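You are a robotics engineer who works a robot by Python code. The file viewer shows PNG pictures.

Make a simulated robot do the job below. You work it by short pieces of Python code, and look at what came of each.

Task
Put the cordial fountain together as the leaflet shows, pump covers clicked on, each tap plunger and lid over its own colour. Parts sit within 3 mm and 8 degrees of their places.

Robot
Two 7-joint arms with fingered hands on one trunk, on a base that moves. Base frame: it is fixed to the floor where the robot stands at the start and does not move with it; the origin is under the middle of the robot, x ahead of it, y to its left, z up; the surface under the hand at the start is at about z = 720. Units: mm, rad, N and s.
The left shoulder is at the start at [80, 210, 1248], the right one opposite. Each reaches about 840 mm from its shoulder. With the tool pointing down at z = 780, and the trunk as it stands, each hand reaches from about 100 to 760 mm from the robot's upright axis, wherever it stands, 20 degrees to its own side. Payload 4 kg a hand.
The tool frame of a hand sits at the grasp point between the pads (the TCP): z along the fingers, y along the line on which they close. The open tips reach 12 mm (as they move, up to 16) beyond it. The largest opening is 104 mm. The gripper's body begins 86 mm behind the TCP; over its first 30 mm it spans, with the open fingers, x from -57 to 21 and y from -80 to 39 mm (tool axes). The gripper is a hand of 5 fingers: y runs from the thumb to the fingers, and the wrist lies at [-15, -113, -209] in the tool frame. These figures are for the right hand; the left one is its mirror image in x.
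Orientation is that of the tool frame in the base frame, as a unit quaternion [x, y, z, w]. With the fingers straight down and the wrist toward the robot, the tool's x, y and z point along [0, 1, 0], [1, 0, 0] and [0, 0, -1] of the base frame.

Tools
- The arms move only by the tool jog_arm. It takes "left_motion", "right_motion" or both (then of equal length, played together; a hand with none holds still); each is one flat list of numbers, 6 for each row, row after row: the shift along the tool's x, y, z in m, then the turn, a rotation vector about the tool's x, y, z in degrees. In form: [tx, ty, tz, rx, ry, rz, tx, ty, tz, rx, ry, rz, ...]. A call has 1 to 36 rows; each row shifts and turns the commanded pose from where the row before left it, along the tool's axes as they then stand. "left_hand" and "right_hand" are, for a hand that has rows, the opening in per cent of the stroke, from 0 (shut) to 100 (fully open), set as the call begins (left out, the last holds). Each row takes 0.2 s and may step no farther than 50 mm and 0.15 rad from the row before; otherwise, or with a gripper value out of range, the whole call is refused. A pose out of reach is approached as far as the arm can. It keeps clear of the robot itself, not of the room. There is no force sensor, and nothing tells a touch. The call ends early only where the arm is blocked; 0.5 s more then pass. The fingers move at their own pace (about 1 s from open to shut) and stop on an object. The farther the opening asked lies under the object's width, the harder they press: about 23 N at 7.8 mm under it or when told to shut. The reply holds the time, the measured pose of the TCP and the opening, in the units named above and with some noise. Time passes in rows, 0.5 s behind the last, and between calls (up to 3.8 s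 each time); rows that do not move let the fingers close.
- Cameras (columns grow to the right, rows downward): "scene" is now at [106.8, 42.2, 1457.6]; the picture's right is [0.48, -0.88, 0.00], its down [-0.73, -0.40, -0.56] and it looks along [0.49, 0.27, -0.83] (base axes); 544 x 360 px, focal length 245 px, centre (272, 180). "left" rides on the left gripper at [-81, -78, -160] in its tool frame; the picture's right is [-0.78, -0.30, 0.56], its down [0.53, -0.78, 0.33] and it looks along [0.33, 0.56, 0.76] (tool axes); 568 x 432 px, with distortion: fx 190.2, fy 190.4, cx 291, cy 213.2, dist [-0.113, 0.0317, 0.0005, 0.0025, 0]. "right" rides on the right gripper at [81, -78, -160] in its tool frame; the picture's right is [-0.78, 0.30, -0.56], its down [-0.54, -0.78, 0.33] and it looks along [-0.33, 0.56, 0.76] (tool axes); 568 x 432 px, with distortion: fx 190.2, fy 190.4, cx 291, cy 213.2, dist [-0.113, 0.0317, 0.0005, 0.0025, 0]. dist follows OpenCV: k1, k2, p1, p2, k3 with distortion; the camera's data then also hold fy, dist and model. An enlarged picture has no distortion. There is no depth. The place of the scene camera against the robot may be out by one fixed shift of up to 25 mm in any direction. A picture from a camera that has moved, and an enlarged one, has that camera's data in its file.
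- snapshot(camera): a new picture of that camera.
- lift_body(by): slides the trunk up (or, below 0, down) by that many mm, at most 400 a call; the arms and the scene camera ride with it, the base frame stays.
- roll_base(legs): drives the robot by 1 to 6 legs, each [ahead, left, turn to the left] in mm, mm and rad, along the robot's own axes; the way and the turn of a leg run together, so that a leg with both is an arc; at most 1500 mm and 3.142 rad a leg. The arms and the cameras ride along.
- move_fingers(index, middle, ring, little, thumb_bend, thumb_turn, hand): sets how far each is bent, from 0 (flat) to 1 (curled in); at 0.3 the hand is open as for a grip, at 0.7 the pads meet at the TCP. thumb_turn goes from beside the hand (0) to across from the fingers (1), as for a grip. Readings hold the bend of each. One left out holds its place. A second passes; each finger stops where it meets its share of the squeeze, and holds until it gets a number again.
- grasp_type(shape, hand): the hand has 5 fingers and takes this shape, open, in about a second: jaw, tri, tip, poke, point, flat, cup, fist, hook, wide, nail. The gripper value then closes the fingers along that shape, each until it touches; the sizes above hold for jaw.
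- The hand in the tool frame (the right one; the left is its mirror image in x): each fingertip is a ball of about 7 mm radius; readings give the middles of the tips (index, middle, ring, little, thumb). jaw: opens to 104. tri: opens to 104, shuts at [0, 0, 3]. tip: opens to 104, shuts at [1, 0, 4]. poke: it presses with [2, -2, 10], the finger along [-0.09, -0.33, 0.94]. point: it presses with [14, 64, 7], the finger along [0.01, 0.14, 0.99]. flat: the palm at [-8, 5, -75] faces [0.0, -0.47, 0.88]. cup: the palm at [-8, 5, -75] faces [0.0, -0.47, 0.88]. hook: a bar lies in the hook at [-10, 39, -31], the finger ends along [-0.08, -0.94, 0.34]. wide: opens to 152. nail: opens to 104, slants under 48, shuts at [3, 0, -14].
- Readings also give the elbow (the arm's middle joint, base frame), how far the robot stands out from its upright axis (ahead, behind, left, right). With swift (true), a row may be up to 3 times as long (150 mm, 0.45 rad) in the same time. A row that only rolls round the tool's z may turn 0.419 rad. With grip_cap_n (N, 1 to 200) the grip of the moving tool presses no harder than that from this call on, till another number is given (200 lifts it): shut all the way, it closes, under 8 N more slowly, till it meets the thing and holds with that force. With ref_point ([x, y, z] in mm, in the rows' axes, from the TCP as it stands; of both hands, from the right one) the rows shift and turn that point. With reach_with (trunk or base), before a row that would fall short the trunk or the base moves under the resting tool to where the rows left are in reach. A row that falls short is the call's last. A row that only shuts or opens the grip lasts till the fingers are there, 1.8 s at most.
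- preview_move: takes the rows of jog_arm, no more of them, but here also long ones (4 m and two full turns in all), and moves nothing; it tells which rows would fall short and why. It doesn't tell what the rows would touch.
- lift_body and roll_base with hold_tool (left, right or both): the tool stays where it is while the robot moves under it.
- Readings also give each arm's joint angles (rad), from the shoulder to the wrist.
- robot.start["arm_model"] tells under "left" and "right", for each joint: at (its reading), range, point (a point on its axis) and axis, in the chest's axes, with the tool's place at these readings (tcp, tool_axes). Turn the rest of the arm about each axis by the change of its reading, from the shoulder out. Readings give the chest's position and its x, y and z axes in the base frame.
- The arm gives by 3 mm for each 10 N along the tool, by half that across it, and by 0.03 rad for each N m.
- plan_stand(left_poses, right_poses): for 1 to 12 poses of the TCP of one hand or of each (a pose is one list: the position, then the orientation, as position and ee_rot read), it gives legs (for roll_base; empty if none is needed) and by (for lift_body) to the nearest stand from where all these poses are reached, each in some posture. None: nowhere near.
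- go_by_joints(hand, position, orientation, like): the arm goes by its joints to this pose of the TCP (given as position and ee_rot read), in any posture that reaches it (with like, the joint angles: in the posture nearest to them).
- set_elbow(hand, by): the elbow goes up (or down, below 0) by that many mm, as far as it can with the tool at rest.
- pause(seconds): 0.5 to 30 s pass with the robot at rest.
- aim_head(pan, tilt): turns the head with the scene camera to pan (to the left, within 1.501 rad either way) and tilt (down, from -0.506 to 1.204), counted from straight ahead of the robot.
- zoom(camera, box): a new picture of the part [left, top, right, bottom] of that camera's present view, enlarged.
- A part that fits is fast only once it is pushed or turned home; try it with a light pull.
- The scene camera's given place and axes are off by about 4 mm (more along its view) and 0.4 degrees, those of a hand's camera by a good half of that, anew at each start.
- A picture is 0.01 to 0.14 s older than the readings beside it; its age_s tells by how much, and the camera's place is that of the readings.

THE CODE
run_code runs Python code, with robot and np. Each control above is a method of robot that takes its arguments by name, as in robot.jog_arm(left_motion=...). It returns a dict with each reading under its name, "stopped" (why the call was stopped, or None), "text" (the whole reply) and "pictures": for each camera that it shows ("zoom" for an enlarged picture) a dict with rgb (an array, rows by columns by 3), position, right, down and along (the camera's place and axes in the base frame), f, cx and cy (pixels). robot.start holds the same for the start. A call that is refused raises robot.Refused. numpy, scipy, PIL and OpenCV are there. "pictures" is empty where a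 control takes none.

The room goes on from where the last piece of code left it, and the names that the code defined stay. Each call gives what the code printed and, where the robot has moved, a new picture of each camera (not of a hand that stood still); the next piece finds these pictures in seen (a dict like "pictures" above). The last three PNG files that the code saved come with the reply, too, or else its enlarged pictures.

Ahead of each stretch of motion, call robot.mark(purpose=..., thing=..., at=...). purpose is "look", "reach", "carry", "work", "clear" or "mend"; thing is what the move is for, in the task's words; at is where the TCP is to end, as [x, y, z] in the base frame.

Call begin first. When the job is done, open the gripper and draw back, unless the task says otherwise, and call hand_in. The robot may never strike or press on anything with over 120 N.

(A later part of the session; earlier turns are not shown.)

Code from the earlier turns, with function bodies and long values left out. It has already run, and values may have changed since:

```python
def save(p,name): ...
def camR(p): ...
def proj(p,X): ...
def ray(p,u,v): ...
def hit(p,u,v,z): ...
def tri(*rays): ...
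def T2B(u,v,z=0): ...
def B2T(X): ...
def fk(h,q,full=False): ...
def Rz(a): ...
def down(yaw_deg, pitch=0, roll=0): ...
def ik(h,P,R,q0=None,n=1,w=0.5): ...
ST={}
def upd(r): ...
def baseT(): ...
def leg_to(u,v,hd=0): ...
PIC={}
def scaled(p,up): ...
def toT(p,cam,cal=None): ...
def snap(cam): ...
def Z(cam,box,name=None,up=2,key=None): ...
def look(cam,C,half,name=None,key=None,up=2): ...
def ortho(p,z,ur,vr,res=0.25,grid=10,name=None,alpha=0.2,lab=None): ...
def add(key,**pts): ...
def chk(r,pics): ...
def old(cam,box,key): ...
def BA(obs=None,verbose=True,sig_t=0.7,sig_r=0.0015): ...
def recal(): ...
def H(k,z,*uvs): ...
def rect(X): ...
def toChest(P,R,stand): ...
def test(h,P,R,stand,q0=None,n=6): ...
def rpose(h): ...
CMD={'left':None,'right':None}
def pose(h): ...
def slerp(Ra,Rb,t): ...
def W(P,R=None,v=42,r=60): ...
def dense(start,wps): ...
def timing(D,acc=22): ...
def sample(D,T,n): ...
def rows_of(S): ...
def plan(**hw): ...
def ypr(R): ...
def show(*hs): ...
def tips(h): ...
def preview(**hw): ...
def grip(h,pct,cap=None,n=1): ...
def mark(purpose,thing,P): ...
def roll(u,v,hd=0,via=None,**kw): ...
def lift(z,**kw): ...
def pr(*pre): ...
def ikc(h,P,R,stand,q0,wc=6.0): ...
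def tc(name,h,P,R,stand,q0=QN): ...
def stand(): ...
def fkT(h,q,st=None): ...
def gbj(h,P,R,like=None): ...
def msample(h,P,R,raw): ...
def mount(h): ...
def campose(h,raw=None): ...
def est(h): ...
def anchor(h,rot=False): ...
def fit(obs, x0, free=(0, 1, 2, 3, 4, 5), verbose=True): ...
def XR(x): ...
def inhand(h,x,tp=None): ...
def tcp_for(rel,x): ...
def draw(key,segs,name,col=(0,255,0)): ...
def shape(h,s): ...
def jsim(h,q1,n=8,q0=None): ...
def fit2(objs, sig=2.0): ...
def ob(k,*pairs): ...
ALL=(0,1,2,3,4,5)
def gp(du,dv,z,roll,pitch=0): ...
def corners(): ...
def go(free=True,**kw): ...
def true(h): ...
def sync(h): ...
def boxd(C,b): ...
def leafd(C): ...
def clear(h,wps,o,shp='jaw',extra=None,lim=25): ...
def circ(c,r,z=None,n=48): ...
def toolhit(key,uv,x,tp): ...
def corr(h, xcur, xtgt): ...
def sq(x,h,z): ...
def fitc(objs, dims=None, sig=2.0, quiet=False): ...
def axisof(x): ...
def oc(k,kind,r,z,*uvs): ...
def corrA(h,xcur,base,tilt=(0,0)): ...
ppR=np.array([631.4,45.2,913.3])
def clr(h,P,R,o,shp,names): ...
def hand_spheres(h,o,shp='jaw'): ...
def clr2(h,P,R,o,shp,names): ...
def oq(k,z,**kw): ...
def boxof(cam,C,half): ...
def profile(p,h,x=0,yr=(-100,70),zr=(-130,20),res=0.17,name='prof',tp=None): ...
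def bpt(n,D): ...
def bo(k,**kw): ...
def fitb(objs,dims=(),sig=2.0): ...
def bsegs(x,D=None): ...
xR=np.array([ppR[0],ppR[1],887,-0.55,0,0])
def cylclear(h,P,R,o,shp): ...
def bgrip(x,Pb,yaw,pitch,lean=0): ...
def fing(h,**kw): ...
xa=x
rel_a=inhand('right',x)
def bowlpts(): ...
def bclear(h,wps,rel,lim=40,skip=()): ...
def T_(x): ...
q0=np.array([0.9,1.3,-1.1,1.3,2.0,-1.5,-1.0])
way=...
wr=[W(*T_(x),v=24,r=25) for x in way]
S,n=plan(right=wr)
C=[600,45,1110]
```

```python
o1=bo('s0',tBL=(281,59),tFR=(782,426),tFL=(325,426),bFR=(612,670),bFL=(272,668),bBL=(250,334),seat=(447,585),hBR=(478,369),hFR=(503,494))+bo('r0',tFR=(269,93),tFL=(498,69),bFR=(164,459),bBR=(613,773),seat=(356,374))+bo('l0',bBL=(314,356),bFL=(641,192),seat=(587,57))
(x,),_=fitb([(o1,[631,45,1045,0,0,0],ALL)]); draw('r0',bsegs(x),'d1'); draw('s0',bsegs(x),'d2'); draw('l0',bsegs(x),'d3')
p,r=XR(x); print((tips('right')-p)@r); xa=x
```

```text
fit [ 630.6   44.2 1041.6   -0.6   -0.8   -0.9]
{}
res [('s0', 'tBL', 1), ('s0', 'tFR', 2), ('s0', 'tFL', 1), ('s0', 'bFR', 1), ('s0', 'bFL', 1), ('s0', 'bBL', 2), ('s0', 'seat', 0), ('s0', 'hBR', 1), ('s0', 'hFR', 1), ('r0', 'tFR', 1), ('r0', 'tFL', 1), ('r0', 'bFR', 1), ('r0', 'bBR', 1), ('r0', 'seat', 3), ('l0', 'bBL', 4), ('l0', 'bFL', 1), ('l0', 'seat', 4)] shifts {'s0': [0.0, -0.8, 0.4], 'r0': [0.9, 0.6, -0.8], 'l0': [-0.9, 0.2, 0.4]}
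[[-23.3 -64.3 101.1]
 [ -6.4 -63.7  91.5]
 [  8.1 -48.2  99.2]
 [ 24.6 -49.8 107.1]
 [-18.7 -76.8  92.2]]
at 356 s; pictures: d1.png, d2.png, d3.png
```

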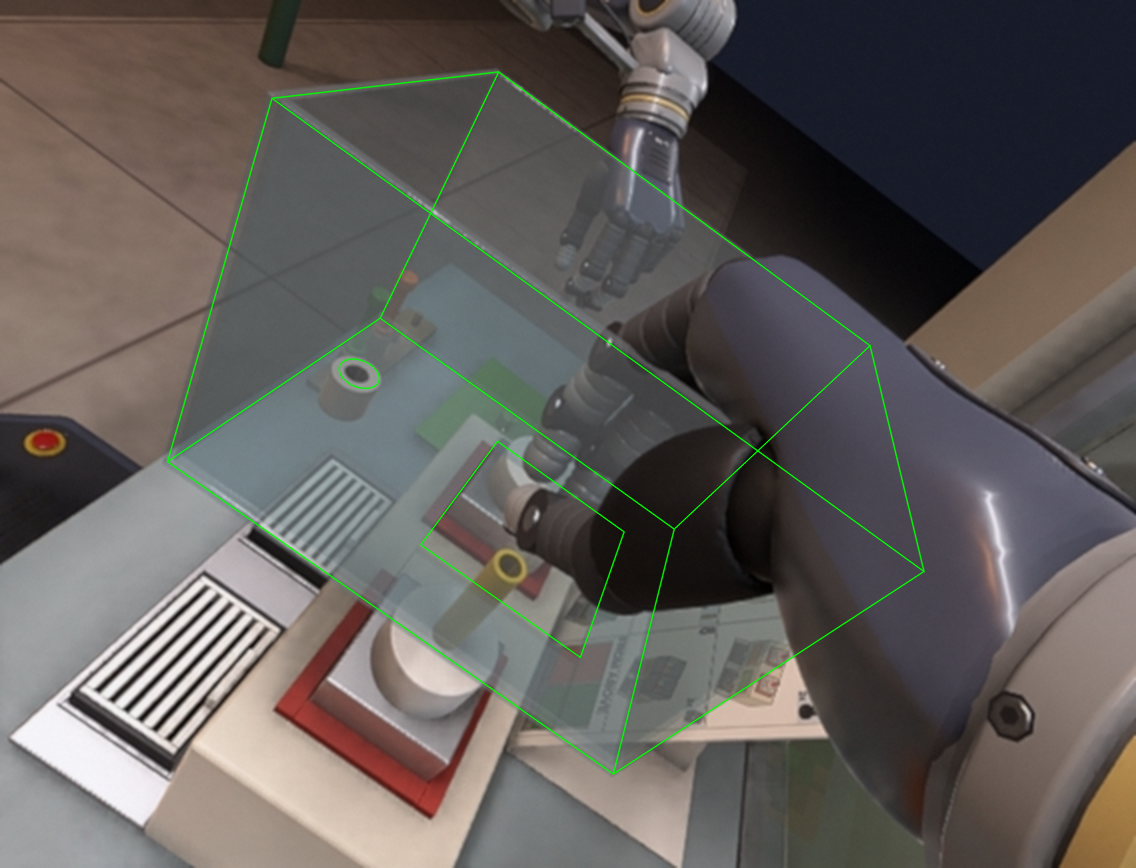

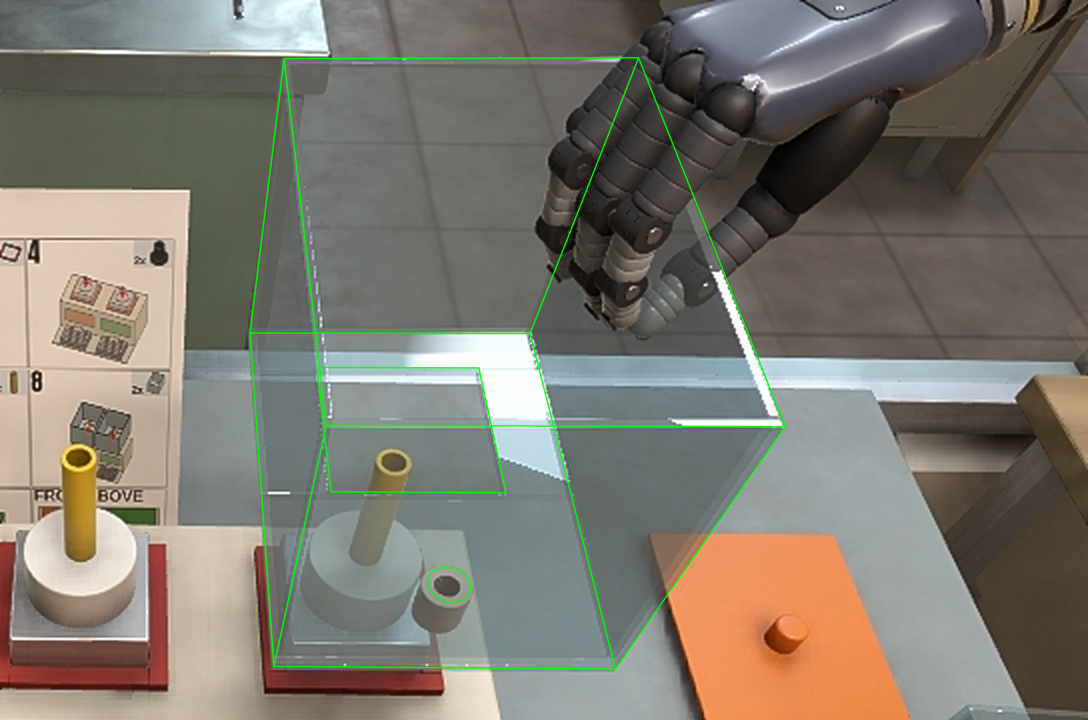

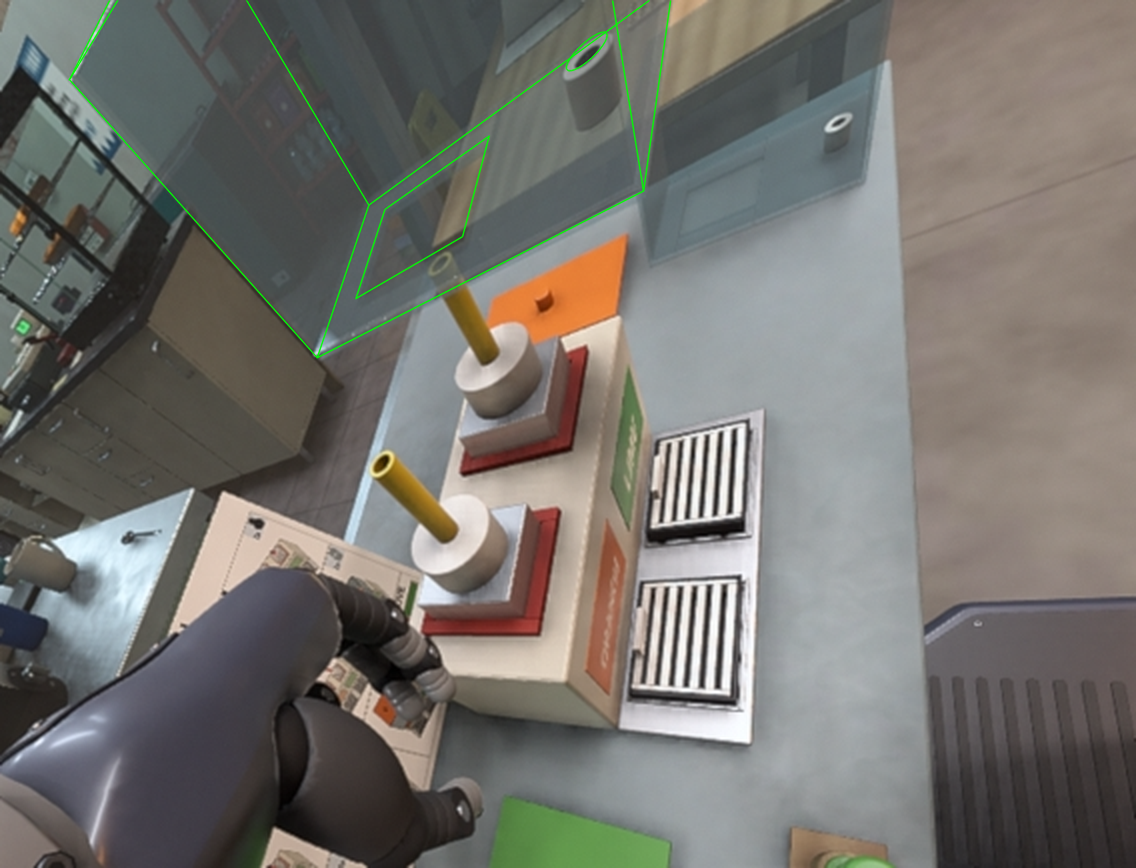

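```python
Pn,Rn=corr('right',xa,[xR[0],xR[1],919,-0.55,0,0]); print(Pn,ypr(Rn))
go(right=[W(Pn+[0,0,90],Rn,v=14),W(Pn+[0,0,35],Rn,v=18),W(Pn+[0,0,8],Rn,v=9),W(Pn,Rn,v=4)],post=1); print(ST['right_fingertips'])
C=[612,45,935]
look('scene',[600,45,985],[110,80,80],'s0'); look('right',C,[90,70,35],'r0'); look('left',C,[100,72,35],'l0')
```

```text
[ 617.5  -26.8 1016.2] [101.8 -22.2   9.1]
12 rows: every row is in reach
right P [ 617.1  -25.4 1015.5] ypr [101.8 -22.1   9.1] open 0.8 | read-cmd [-0.3  1.4 -0.7] [-0.1 -0.   0.1] elbow [ 401. -203. 1137.] q [0.71, 1.22, -1.12, 0.78, 2.03, -1.92, -1.56]
t 358.4 chest z 1252.2 stopped None
   cam-cmd right [-0.2 -0.7  0. ]
[[6.7, 10.0, 0.2], [-11.0, 3.5, 5.2], [-27.8, 17.6, -0.2], [-41.9, 15.8, -11.8], [4.4, -5.6, 3.1]]
at 358 s; pictures: scene, right, s0.png, r0.png, l0.png
```

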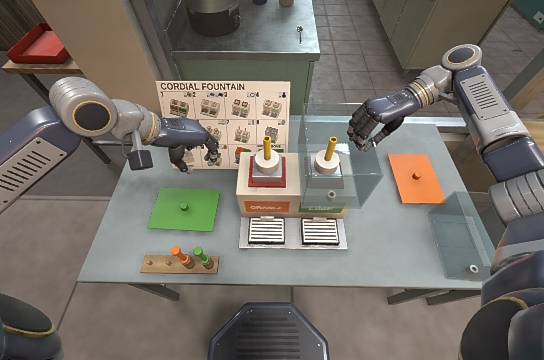

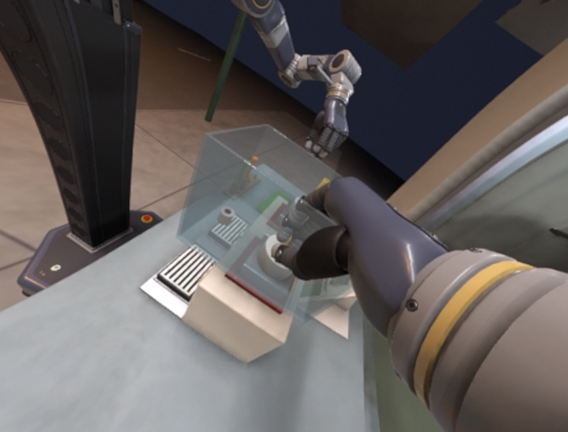

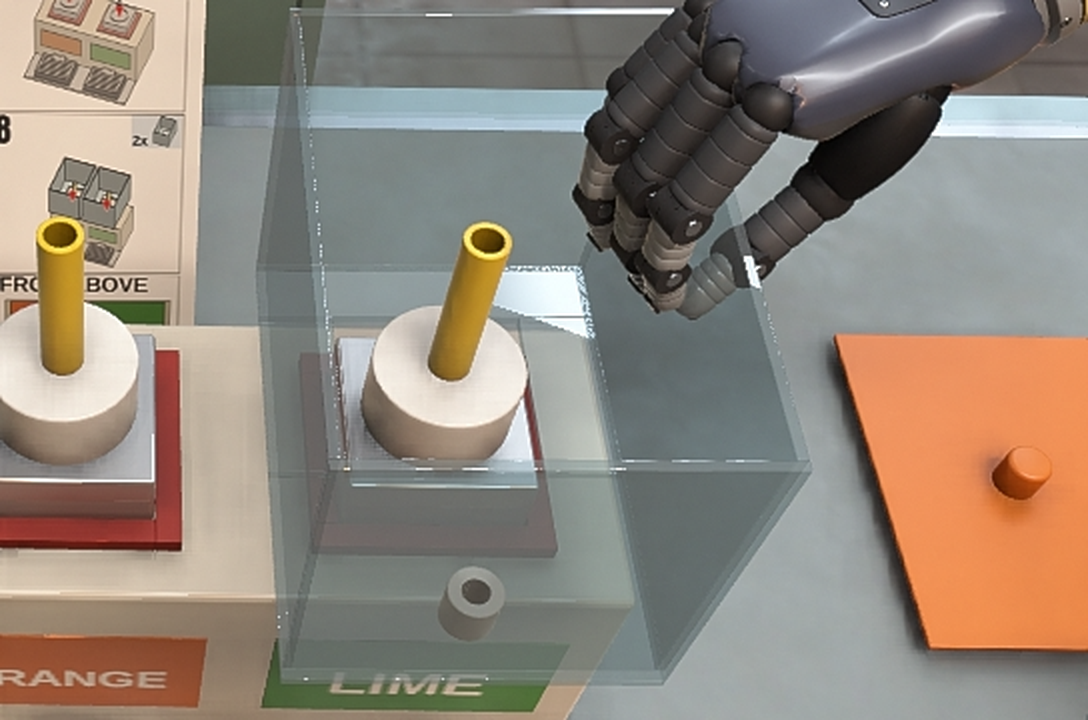

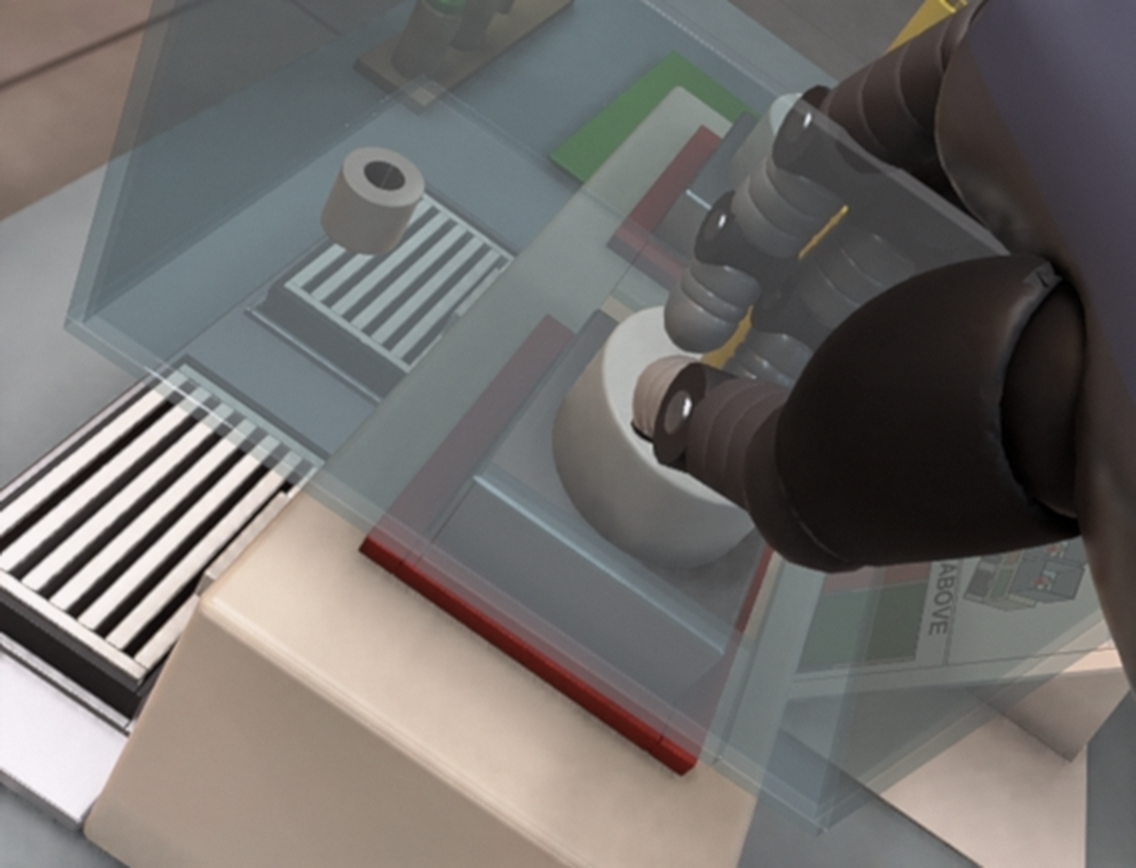

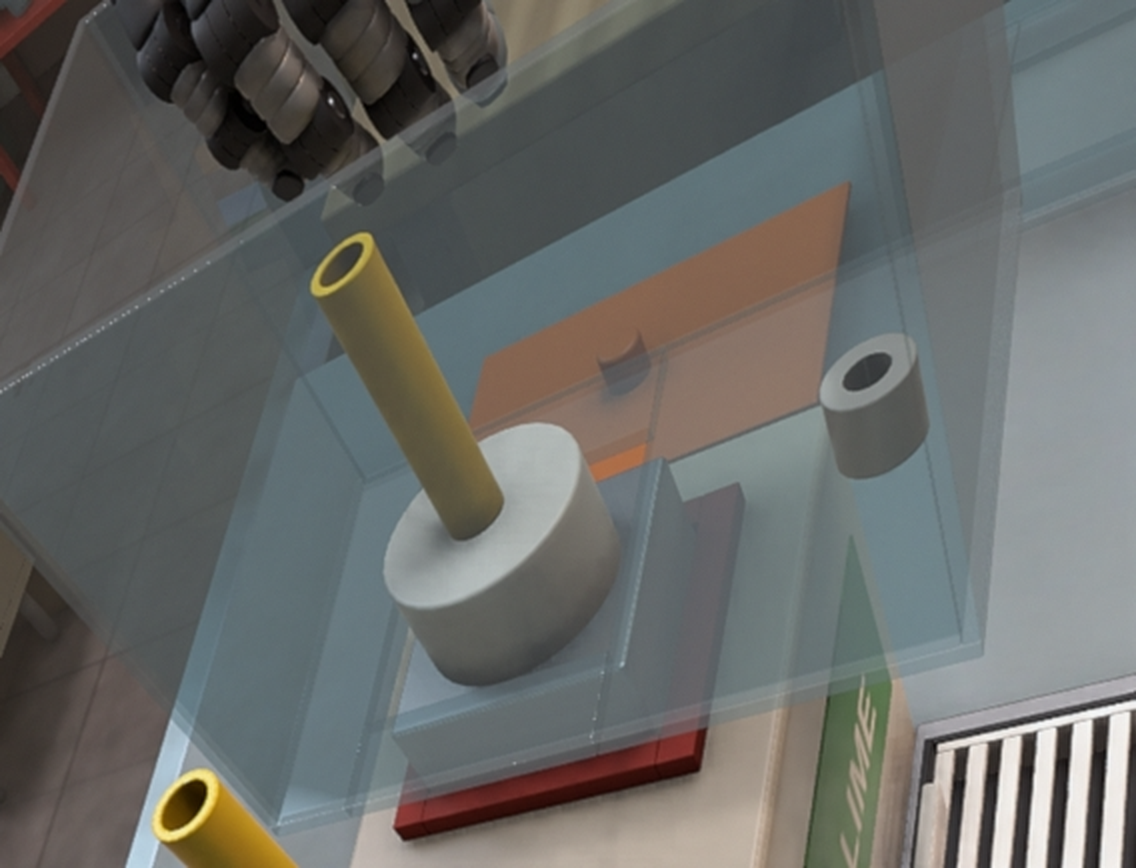

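```python
BK=dict(FL=(-39,39,-0.4),FR=(-39,-39,-0.4),BL=(39,39,-0.4),BR=(39,-39,-0.4))
def bk(k,**kw): return [(k,BK[n],np.array(uv,float)) for n,uv in kw.items()]
o1=bo('s0',tBL=(290,9),tFR=(812,469),tFL=(331,471),bFR=(663,685),bFL=(281,684),bBL=(256,269),seat=(475,591),hBR=(518,317))+bo('r0',bFR=(63,325),bBR=(820,833),seat=(384,175))+bo('l0',bBL=(273,833),bFL=(983,656),seat=(868,372),tBR=(85,12))
ob_=bk('s0',BL=(335,337),FL=(350,487),FR=(537,487))+bk('r0',FL=(598,311),FR=(475,475),BR=(727,651))+bk('l0',FR=(664,458),FL=(624,669),BL=(392,735))
(xa,xk),_=fitb([(o1,[631,45,919,0,0,0],ALL),(ob_,[*ppR,-0.55,0,0],(0,1,2,3))])
p,r=XR(xa); pk,rk=XR(xk); print('block corners in bowl frame\n',np.array([(pk+rk@np.array(BK[c])-p)@r for c in BK]))
```

```text
fit [633.7  45.5 919.8   0.   -1.   -0.3]
fit [631.7  44.7 912.7  -0.2   0.    0. ]
{}
res [('s0', 'tBL', 1), ('s0', 'tFR', 6), ('s0', 'tFL', 1), ('s0', 'bFR', 2), ('s0', 'bFL', 3), ('s0', 'bBL', 1), ('s0', 'seat', 1), ('s0', 'hBR', 2), ('r0', 'bFR', 2), ('r0', 'bBR', 2), ('r0', 'seat', 2), ('l0', 'bBL', 2), ('l0', 'bFL', 1), ('l0', 'seat', 2), ('l0', 'tBR', 4), ('s0', '.', 1), ('s0', '.', 2), ('s0', '.', 1), ('r0', '.', 3), ('r0', '.', 2), ('r0', '.', 3), ('l0', '.', 1), ('l0', '.', 2), ('l0', '.', 2)] shifts {'s0': [-0.1, -0.9, 0.2], 'r0': [-0.0, 1.8, -0.8], 'l0': [0.1, -0.8, 0.6]}
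block corners in bowl frame
 [[-41.1  38.4  -6.6]
 [-41.3 -39.6  -7. ]
 [ 36.9  38.2  -8. ]
 [ 36.7 -39.8  -8.4]]
at 358 s; pictures: none, as the robot has not moved
```

```python
Pn,Rn=corr('right',xa,[xk[0],xk[1],xk[2]+3,-0.4,0,0]); print(Pn-CMD['right'][0],ypr(Rn))
go(right=[W(Pn+[0,0,1],Rn,v=1.5,r=3),W(Pn+[0,0,-5],Rn,v=2),W(Pn+[0,0,-13],Rn,v=3)],free=False); print(ST['right_fingertips'])
C=[612,45,925]
look('scene',[600,45,975],[110,80,80],'s0'); look('right',C,[90,70,35],'r0'); look('left',C,[100,72,35],'l0')
```

```text
[-0.9 -1.1 -4.2] [101.  -22.7  10.2]
9 rows: every row is in reach
right P [615.2 -28.4 998.7] ypr [101.  -22.4  10. ] open 0.8 | read-cmd [-1.4 -0.5 -0.3] [-0.2 -0.2  0. ] elbow [ 399. -203. 1136.] q [0.71, 1.21, -1.16, 0.74, 2.04, -1.9, -1.59]
t 360.7 chest z 1250.5 stopped None
   cam-cmd right [-0.8  0.5  0.4]
[[6.7, 10.0, 0.2], [-11.0, 3.5, 5.2], [-27.8, 17.6, -0.2], [-41.9, 15.8, -11.8], [4.4, -5.6, 3.1]]
at 361 s; pictures: scene, right, s0.png, r0.png, l0.png
```

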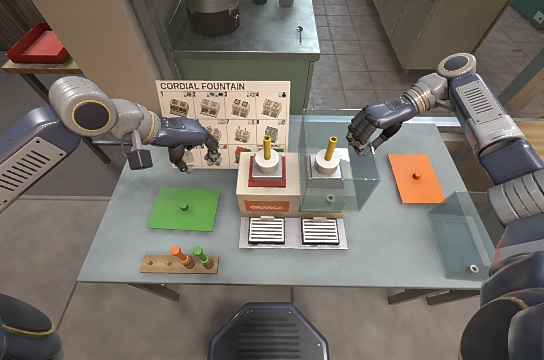

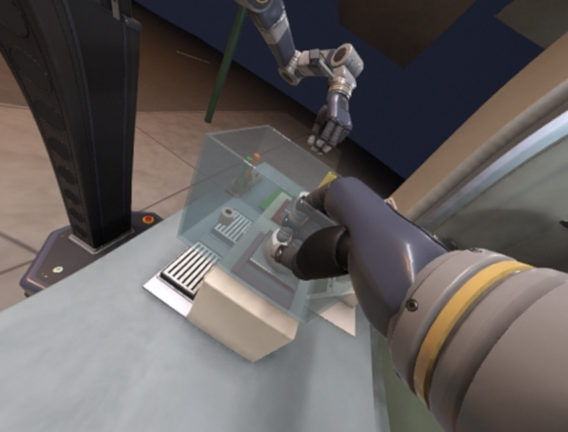

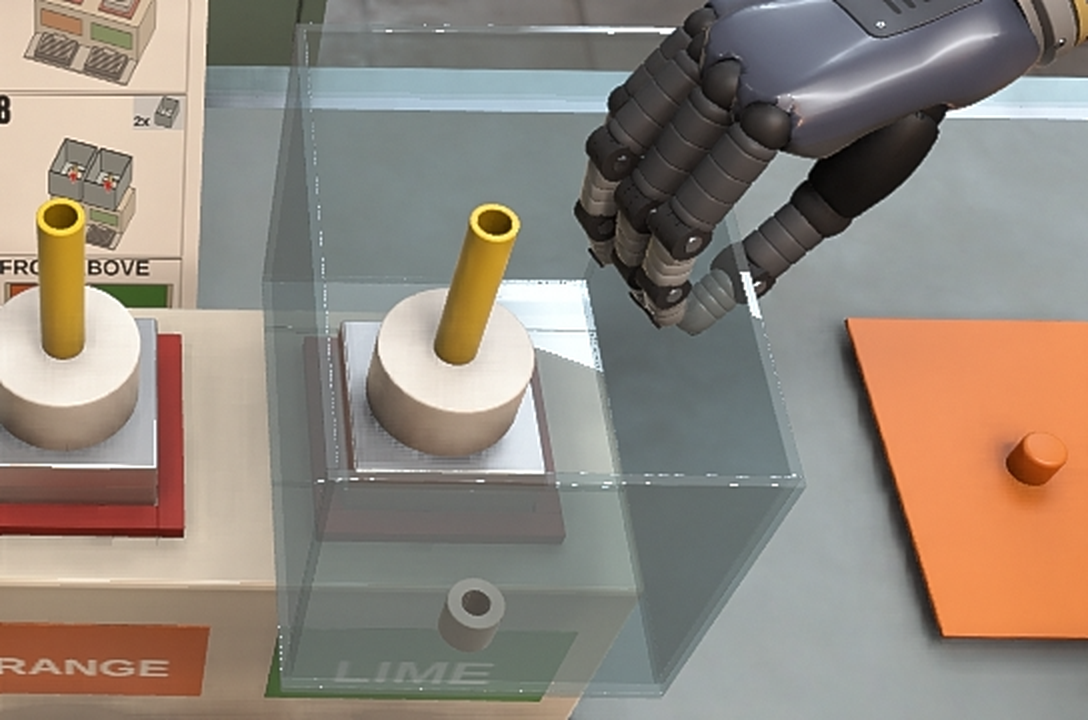

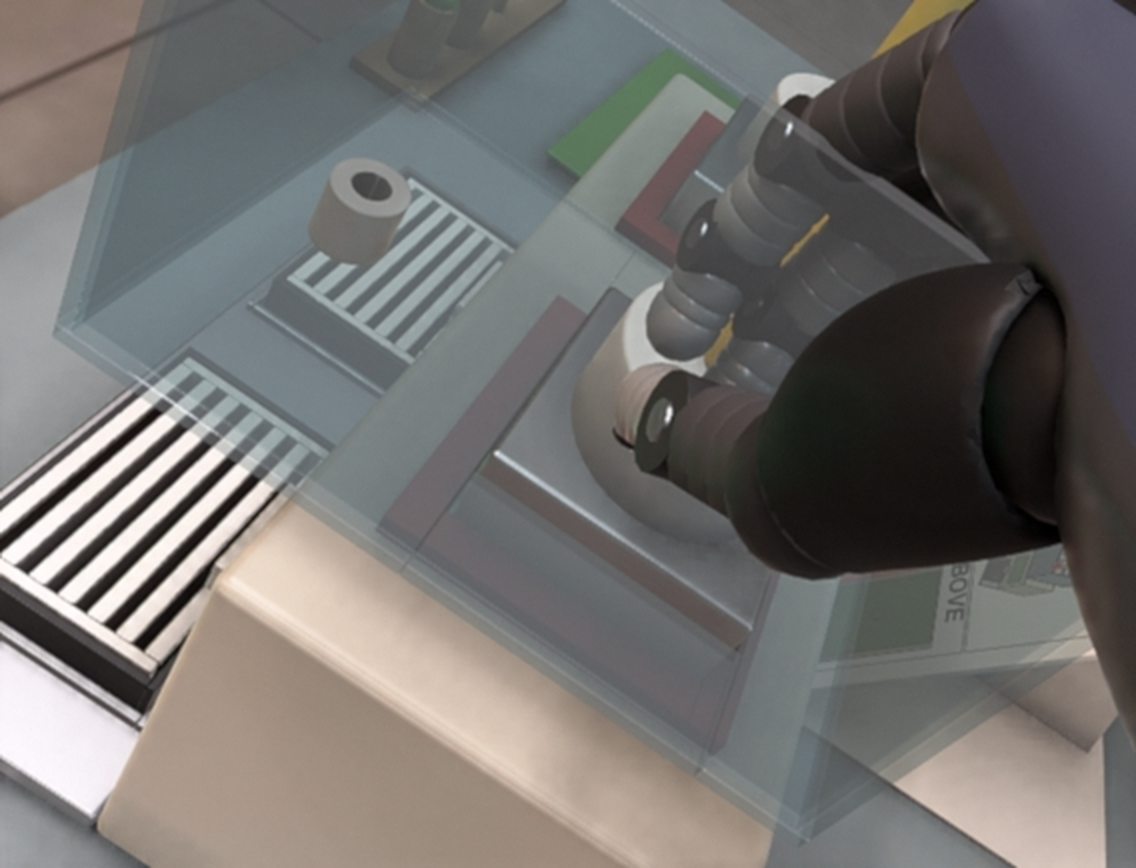

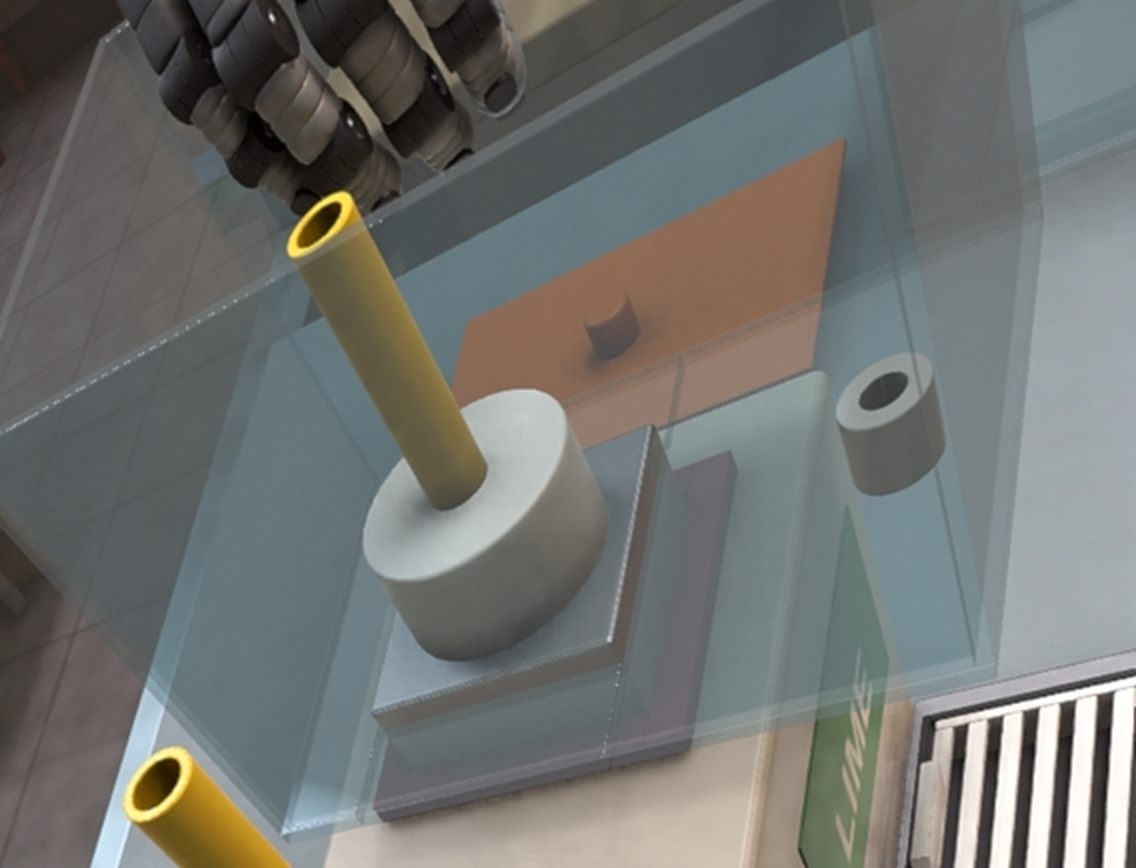

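```python
o1=bo('s0',tBL=(298,24),tFR=(806,485),tFL=(316,484),bFR=(663,697),bFL=(279,692),bBL=(261,280),seat=(476,602))+bo('r0',bFR=(52,333),bBR=(805,843),seat=(371,186))+bo('l0',bBL=(281,841),bFL=(996,676),seat=(884,390),tBR=(102,35))
ob_=bk('s0',BL=(341,321),FL=(356,472),FR=(545,474))+bk('r0',FL=(612,287),FR=(494,451),BR=(754,631))+bk('l0',FR=(653,425),FL=(612,642),BL=(373,712))
(xa,xk),_=fitb([(o1,[631,45,903,0,0,0],ALL),(ob_,[*ppR,-0.55,0,0],(0,1,2,3))])
p,r=XR(xa); pk,rk=XR(xk); print('block corners in bowl frame\n',np.array([(pk+rk@np.array(BK[c])-p)@r for c in BK]))
```

```text
fit [631.6  44.1 903.5  -0.8  -0.2  -0.8]
fit [631.1  44.9 913.3  -0.4   0.    0. ]
{}
res [('s0', 'tBL', 5), ('s0', 'tFR', 4), ('s0', 'tFL', 7), ('s0', 'bFR', 1), ('s0', 'bFL', 2), ('s0', 'bBL', 1), ('s0', 'seat', 1), ('r0', 'bFR', 1), ('r0', 'bBR', 2), ('r0', 'seat', 2), ('l0', 'bBL', 5), ('l0', 'bFL', 2), ('l0', 'seat', 1), ('l0', 'tBR', 3), ('s0', '.', 1), ('s0', '.', 2), ('s0', '.', 1), ('r0', '.', 0), ('r0', '.', 2), ('r0', '.', 3), ('l0', '.', 0), ('l0', '.', 1), ('l0', '.', 0)] shifts {'s0': [1.0, -0.9, -0.9], 'r0': [-0.6, 1.0, -0.3], 'l0': [-0.4, -0.1, 1.3]}
block corners in bowl frame
 [[-39.7  39.4  10.1]
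 [-39.1 -38.6   9. ]
 [ 38.3  39.9   9.8]
 [ 38.9 -38.    8.7]]
at 361 s; pictures: none, as the robot has not moved
```

```python
Pn,Rn=corr('right',xa,[xk[0],xk[1],887,-0.5,0,-0.3]); print(Pn-CMD['right'][0],ypr(Rn))
go(right=[W(Pn+[0,0,4],Rn,v=3.5,r=3),W(Pn+[0,0,-2.5],Rn,v=1.7)],free=False); print(ST['right_fingertips'])
C=[612,45,915]
look('scene',[600,45,962],[110,80,80],'s0'); look('right',C,[90,70,35],'r0'); look('left',C,[100,72,35],'l0')
```

```text
[  0.3  -0.1 -17.1] [101.2 -23.2  10.3]
8 rows: every row is in reach
right P [616.8 -27.4 982.8] ypr [101.2 -23.3  10.3] open 0.8 | read-cmd [-0.2  0.6  3.4] [ 0.1  0.1 -0. ] elbow [ 401. -196. 1130.] q [0.68, 1.19, -1.15, 0.69, 2.02, -1.91, -1.64]
t 362.4 chest z 1250.7 stopped None
   cam-cmd right [-0.4 -1.   5. ]
[[6.7, 10.0, 0.2], [-11.0, 3.5, 5.2], [-27.8, 17.6, -0.2], [-41.9, 15.8, -11.8], [4.4, -5.6, 3.1]]
at 362 s; pictures: scene, right, s0.png, r0.png, l0.png
```

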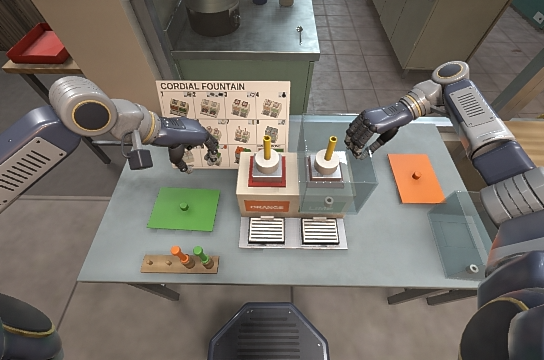

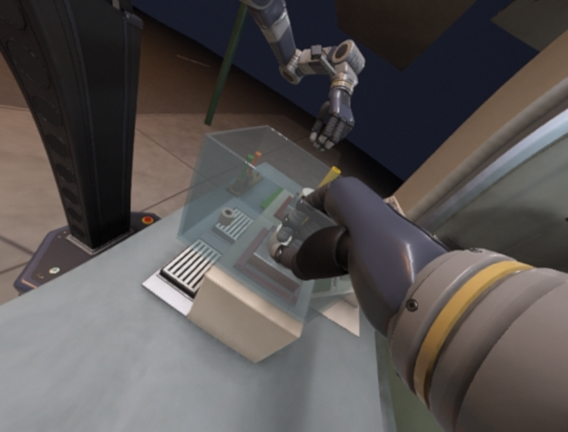

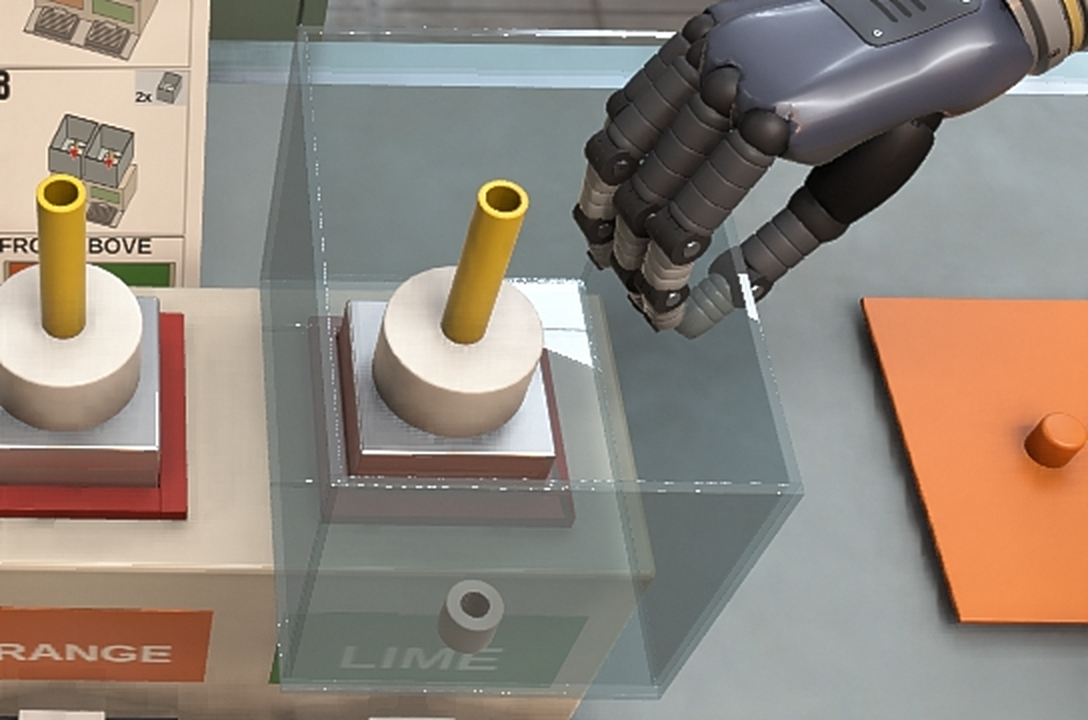

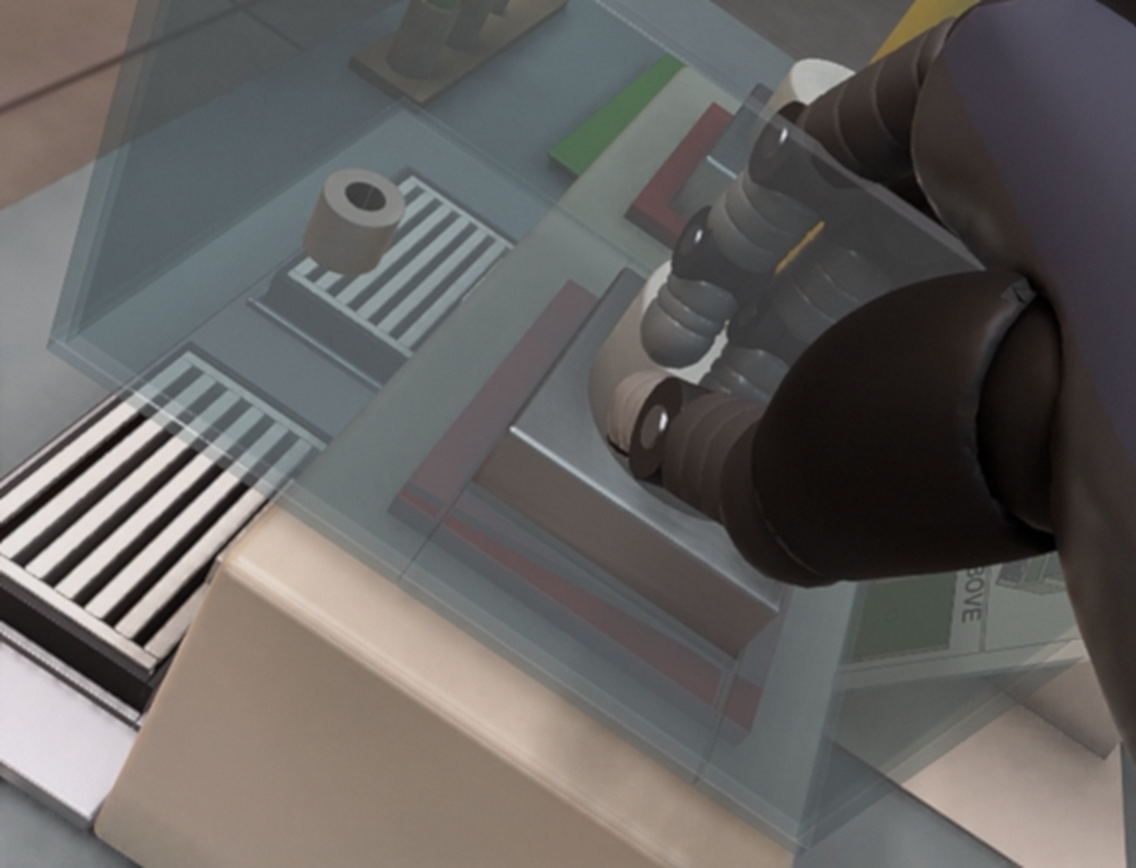

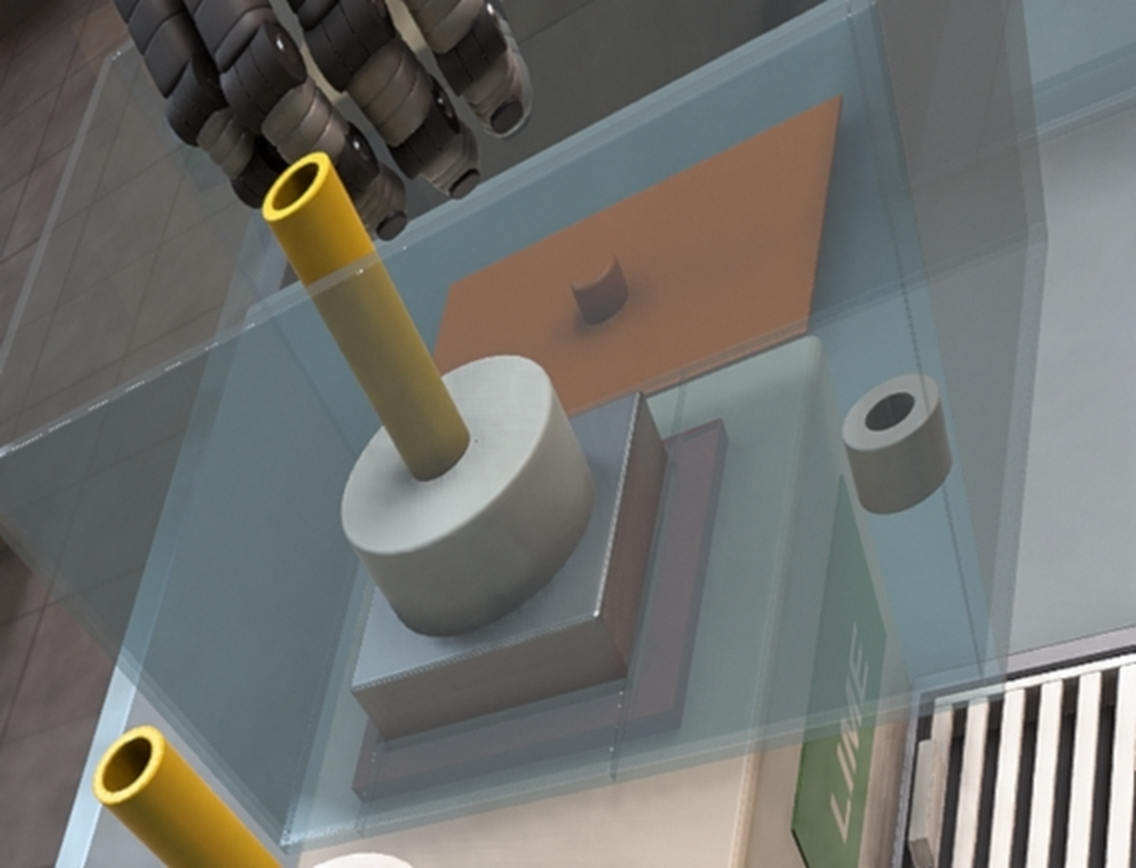

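```python
o1=bo('s0',tBL=(300,26),tFR=(804,494),tFL=(312,489),bFR=(660,699),bFL=(279,691),bBL=(260,276),seat=(475,604))+bo('r0',bFR=(46,346),bBR=(801,853),seat=(364,196))+bo('l0',bBL=(283,850),bFL=(1004,697),seat=(891,411),tBR=(108,55))
ob_=bk('s0',BL=(347,301),FL=(363,453),FR=(555,456))+bk('r0',FL=(625,268),FR=(511,428),BR=(779,611))+bk('l0',FR=(640,392),FL=(598,615),BL=(353,688))
(xa,xk),_=fitb([(o1,[631,45,887,0,0,0],ALL),(ob_,[*ppR,-0.55,0,0],(0,1,2,3))])
p,r=XR(xa); pk,rk=XR(xk); print('block corners in bowl frame\n',np.array([(pk+rk@np.array(BK[c])-p)@r for c in BK]))
```

```text
fit [631.8  44.3 888.6  -0.8  -0.2  -0.5]
fit [631.2  44.4 913.4  -0.2   0.    0. ]
{}
res [('s0', 'tBL', 7), ('s0', 'tFR', 4), ('s0', 'tFL', 11), ('s0', 'bFR', 0), ('s0', 'bFL', 2), ('s0', 'bBL', 2), ('s0', 'seat', 1), ('r0', 'bFR', 3), ('r0', 'bBR', 2), ('r0', 'seat', 1), ('l0', 'bBL', 3), ('l0', 'bFL', 3), ('l0', 'seat', 0), ('l0', 'tBR', 3), ('s0', '.', 1), ('s0', '.', 2), ('s0', '.', 2), ('r0', '.', 1), ('r0', '.', 2), ('r0', '.', 1), ('l0', '.', 1), ('l0', '.', 1), ('l0', '.', 1)] shifts {'s0': [1.3, -1.6, -1.5], 'r0': [-0.7, 1.5, -0.4], 'l0': [-0.6, 0.1, 1.8]}
block corners in bowl frame
 [[-39.9  38.4  24.9]
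 [-39.1 -39.5  24.2]
 [ 38.1  39.2  24.5]
 [ 38.9 -38.8  23.9]]
at 362 s; pictures: none, as the robot has not moved
```

```python
look('left',[615,205,895],[45,55,22],'l1'); look('scene',[600,125,895],[30,75,22],'s1'); look('left',[585,85,890],[22,22,14],'l2')
```

```text
at 362 s; pictures: l1.png, s1.png, l2.png
```

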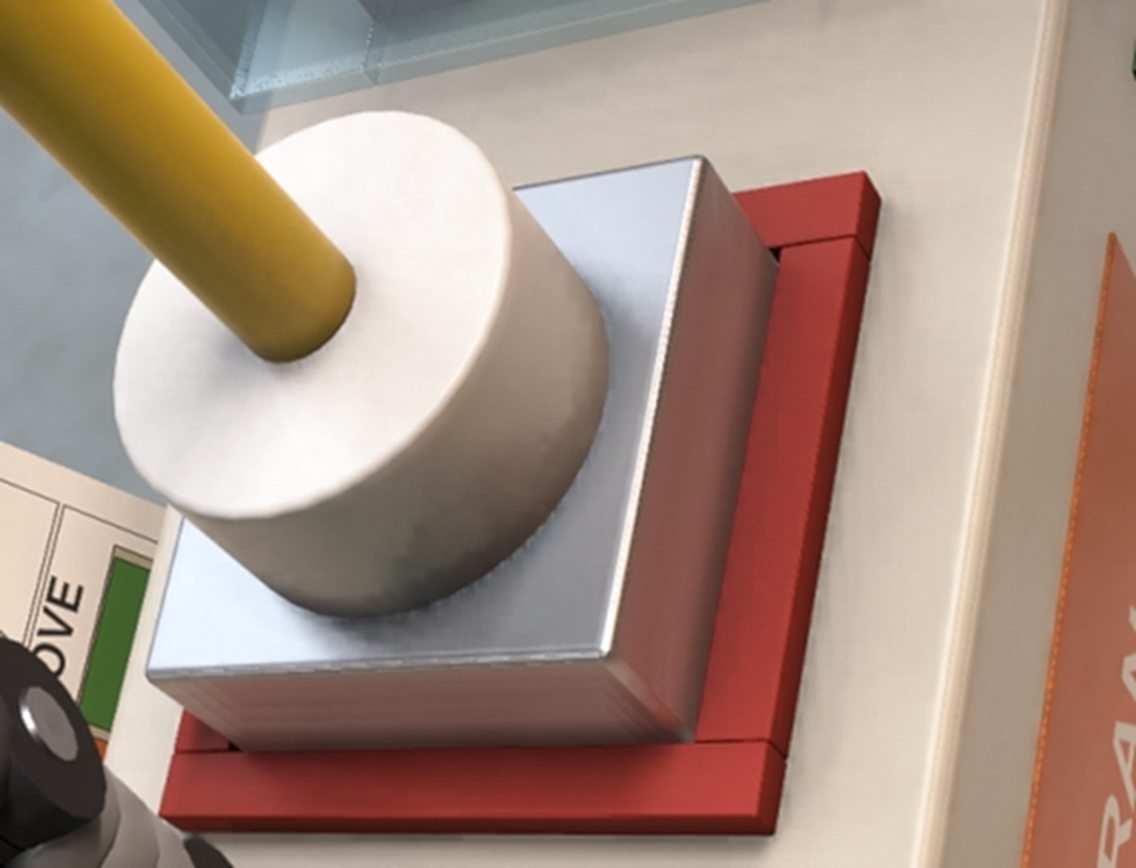

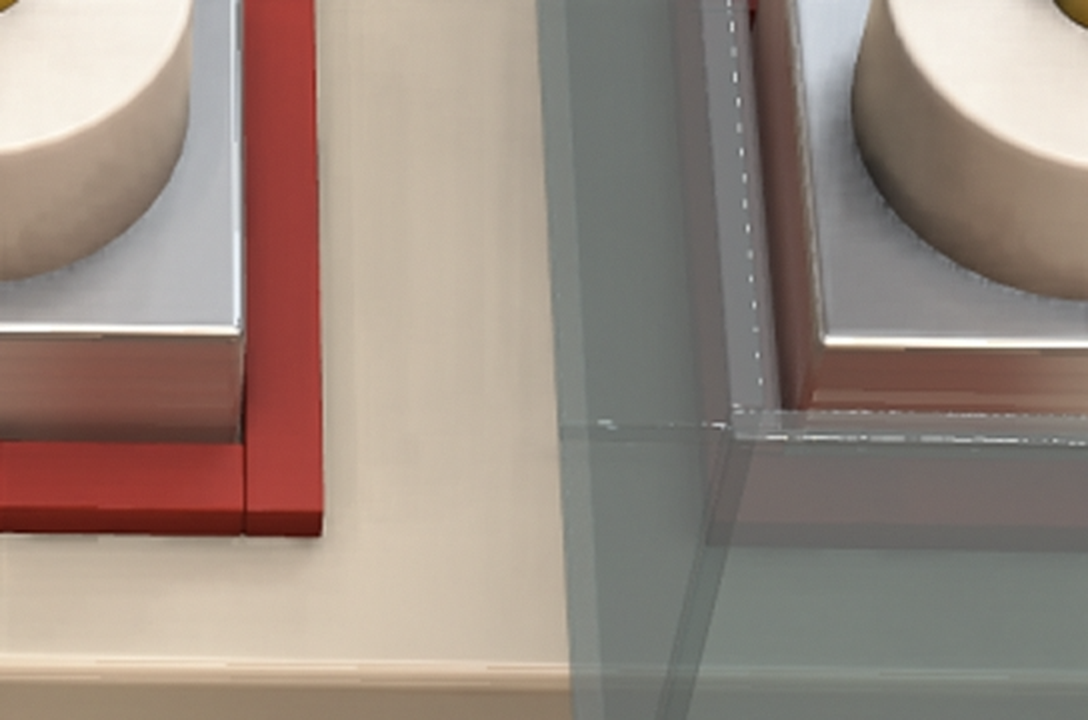

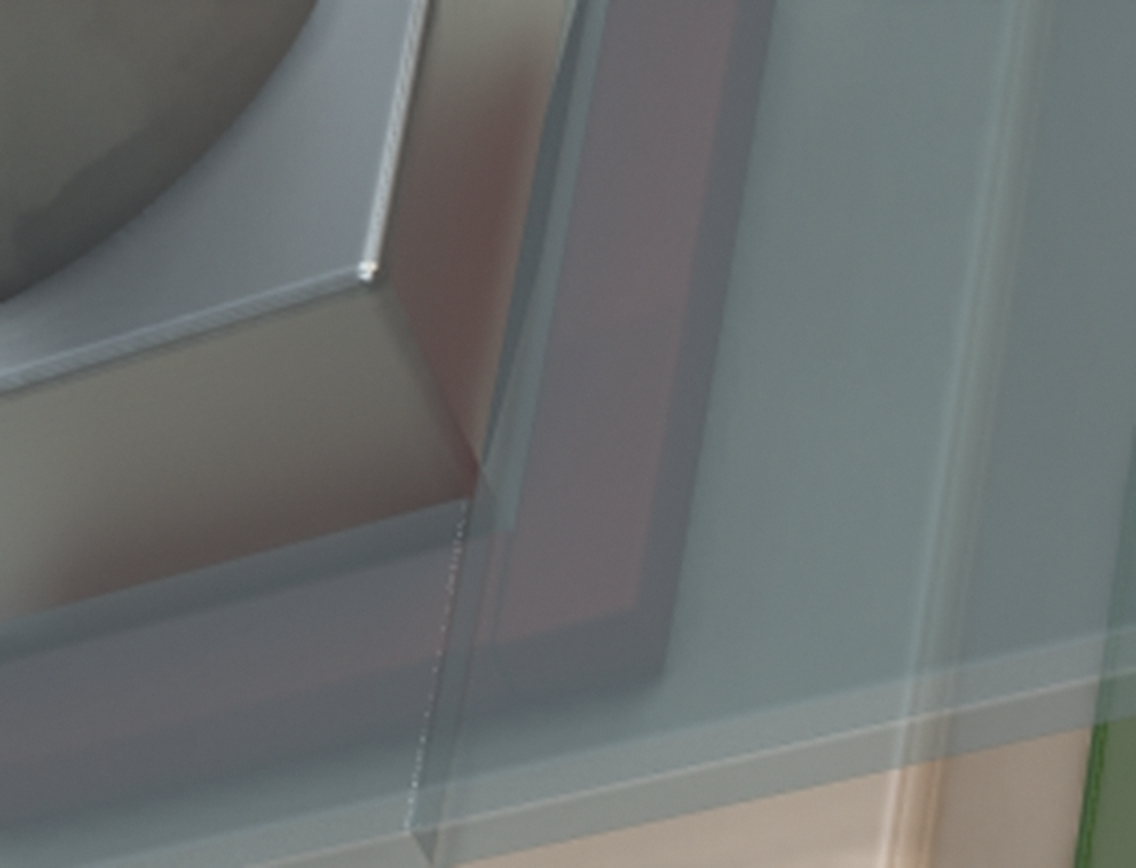

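```python
for n,a,b in [('block FR',(704,157),(242,331)),('gasket top FR',(863,171),(323,512)),('gasket bottom FR',(881,200),(322,537))]:
    print(n,tri(ray(PIC['l1'],*a),ray(PIC['s1'],*b)))
for n,a,b in [('R block FL',(372,275),(824,343)),('R gasket top FL',(637,607),(708,521)),('R gasket bottom FL',(662,682),(707,546)),('bowl seam top at left edge',(409,830),(560,424)),('bowl seam bottom',(432,866),(560,440))]:
    print(n,tri(ray(PIC['l2'],*a),ray(PIC['s1'],*b)))
```

```text
block FR (array([593.6, 166.1, 911.7]), [0.3, 0.3])
gasket top FR (array([580.6, 153.5, 885.1]), [0.3, 0.3])
gasket bottom FR (array([580.7, 153.3, 877.3]), [0.1, 0.1])
R block FL (array([593.2,  83.6, 911.2]), [0.2, 0.2])
R gasket top FL (array([578.8,  98. , 886. ]), [0.2, 0.2])
R gasket bottom FL (array([580.2,  96.9, 876.4]), [0.0, 0.0])
bowl seam top at left edge (array([592. , 119.1, 891.2]), [0.3, 0.3])
bowl seam bottom (array([592.2, 118.7, 886.3]), [0.1, 0.1])
at 362 s; pictures: none, as the robot has not moved
```

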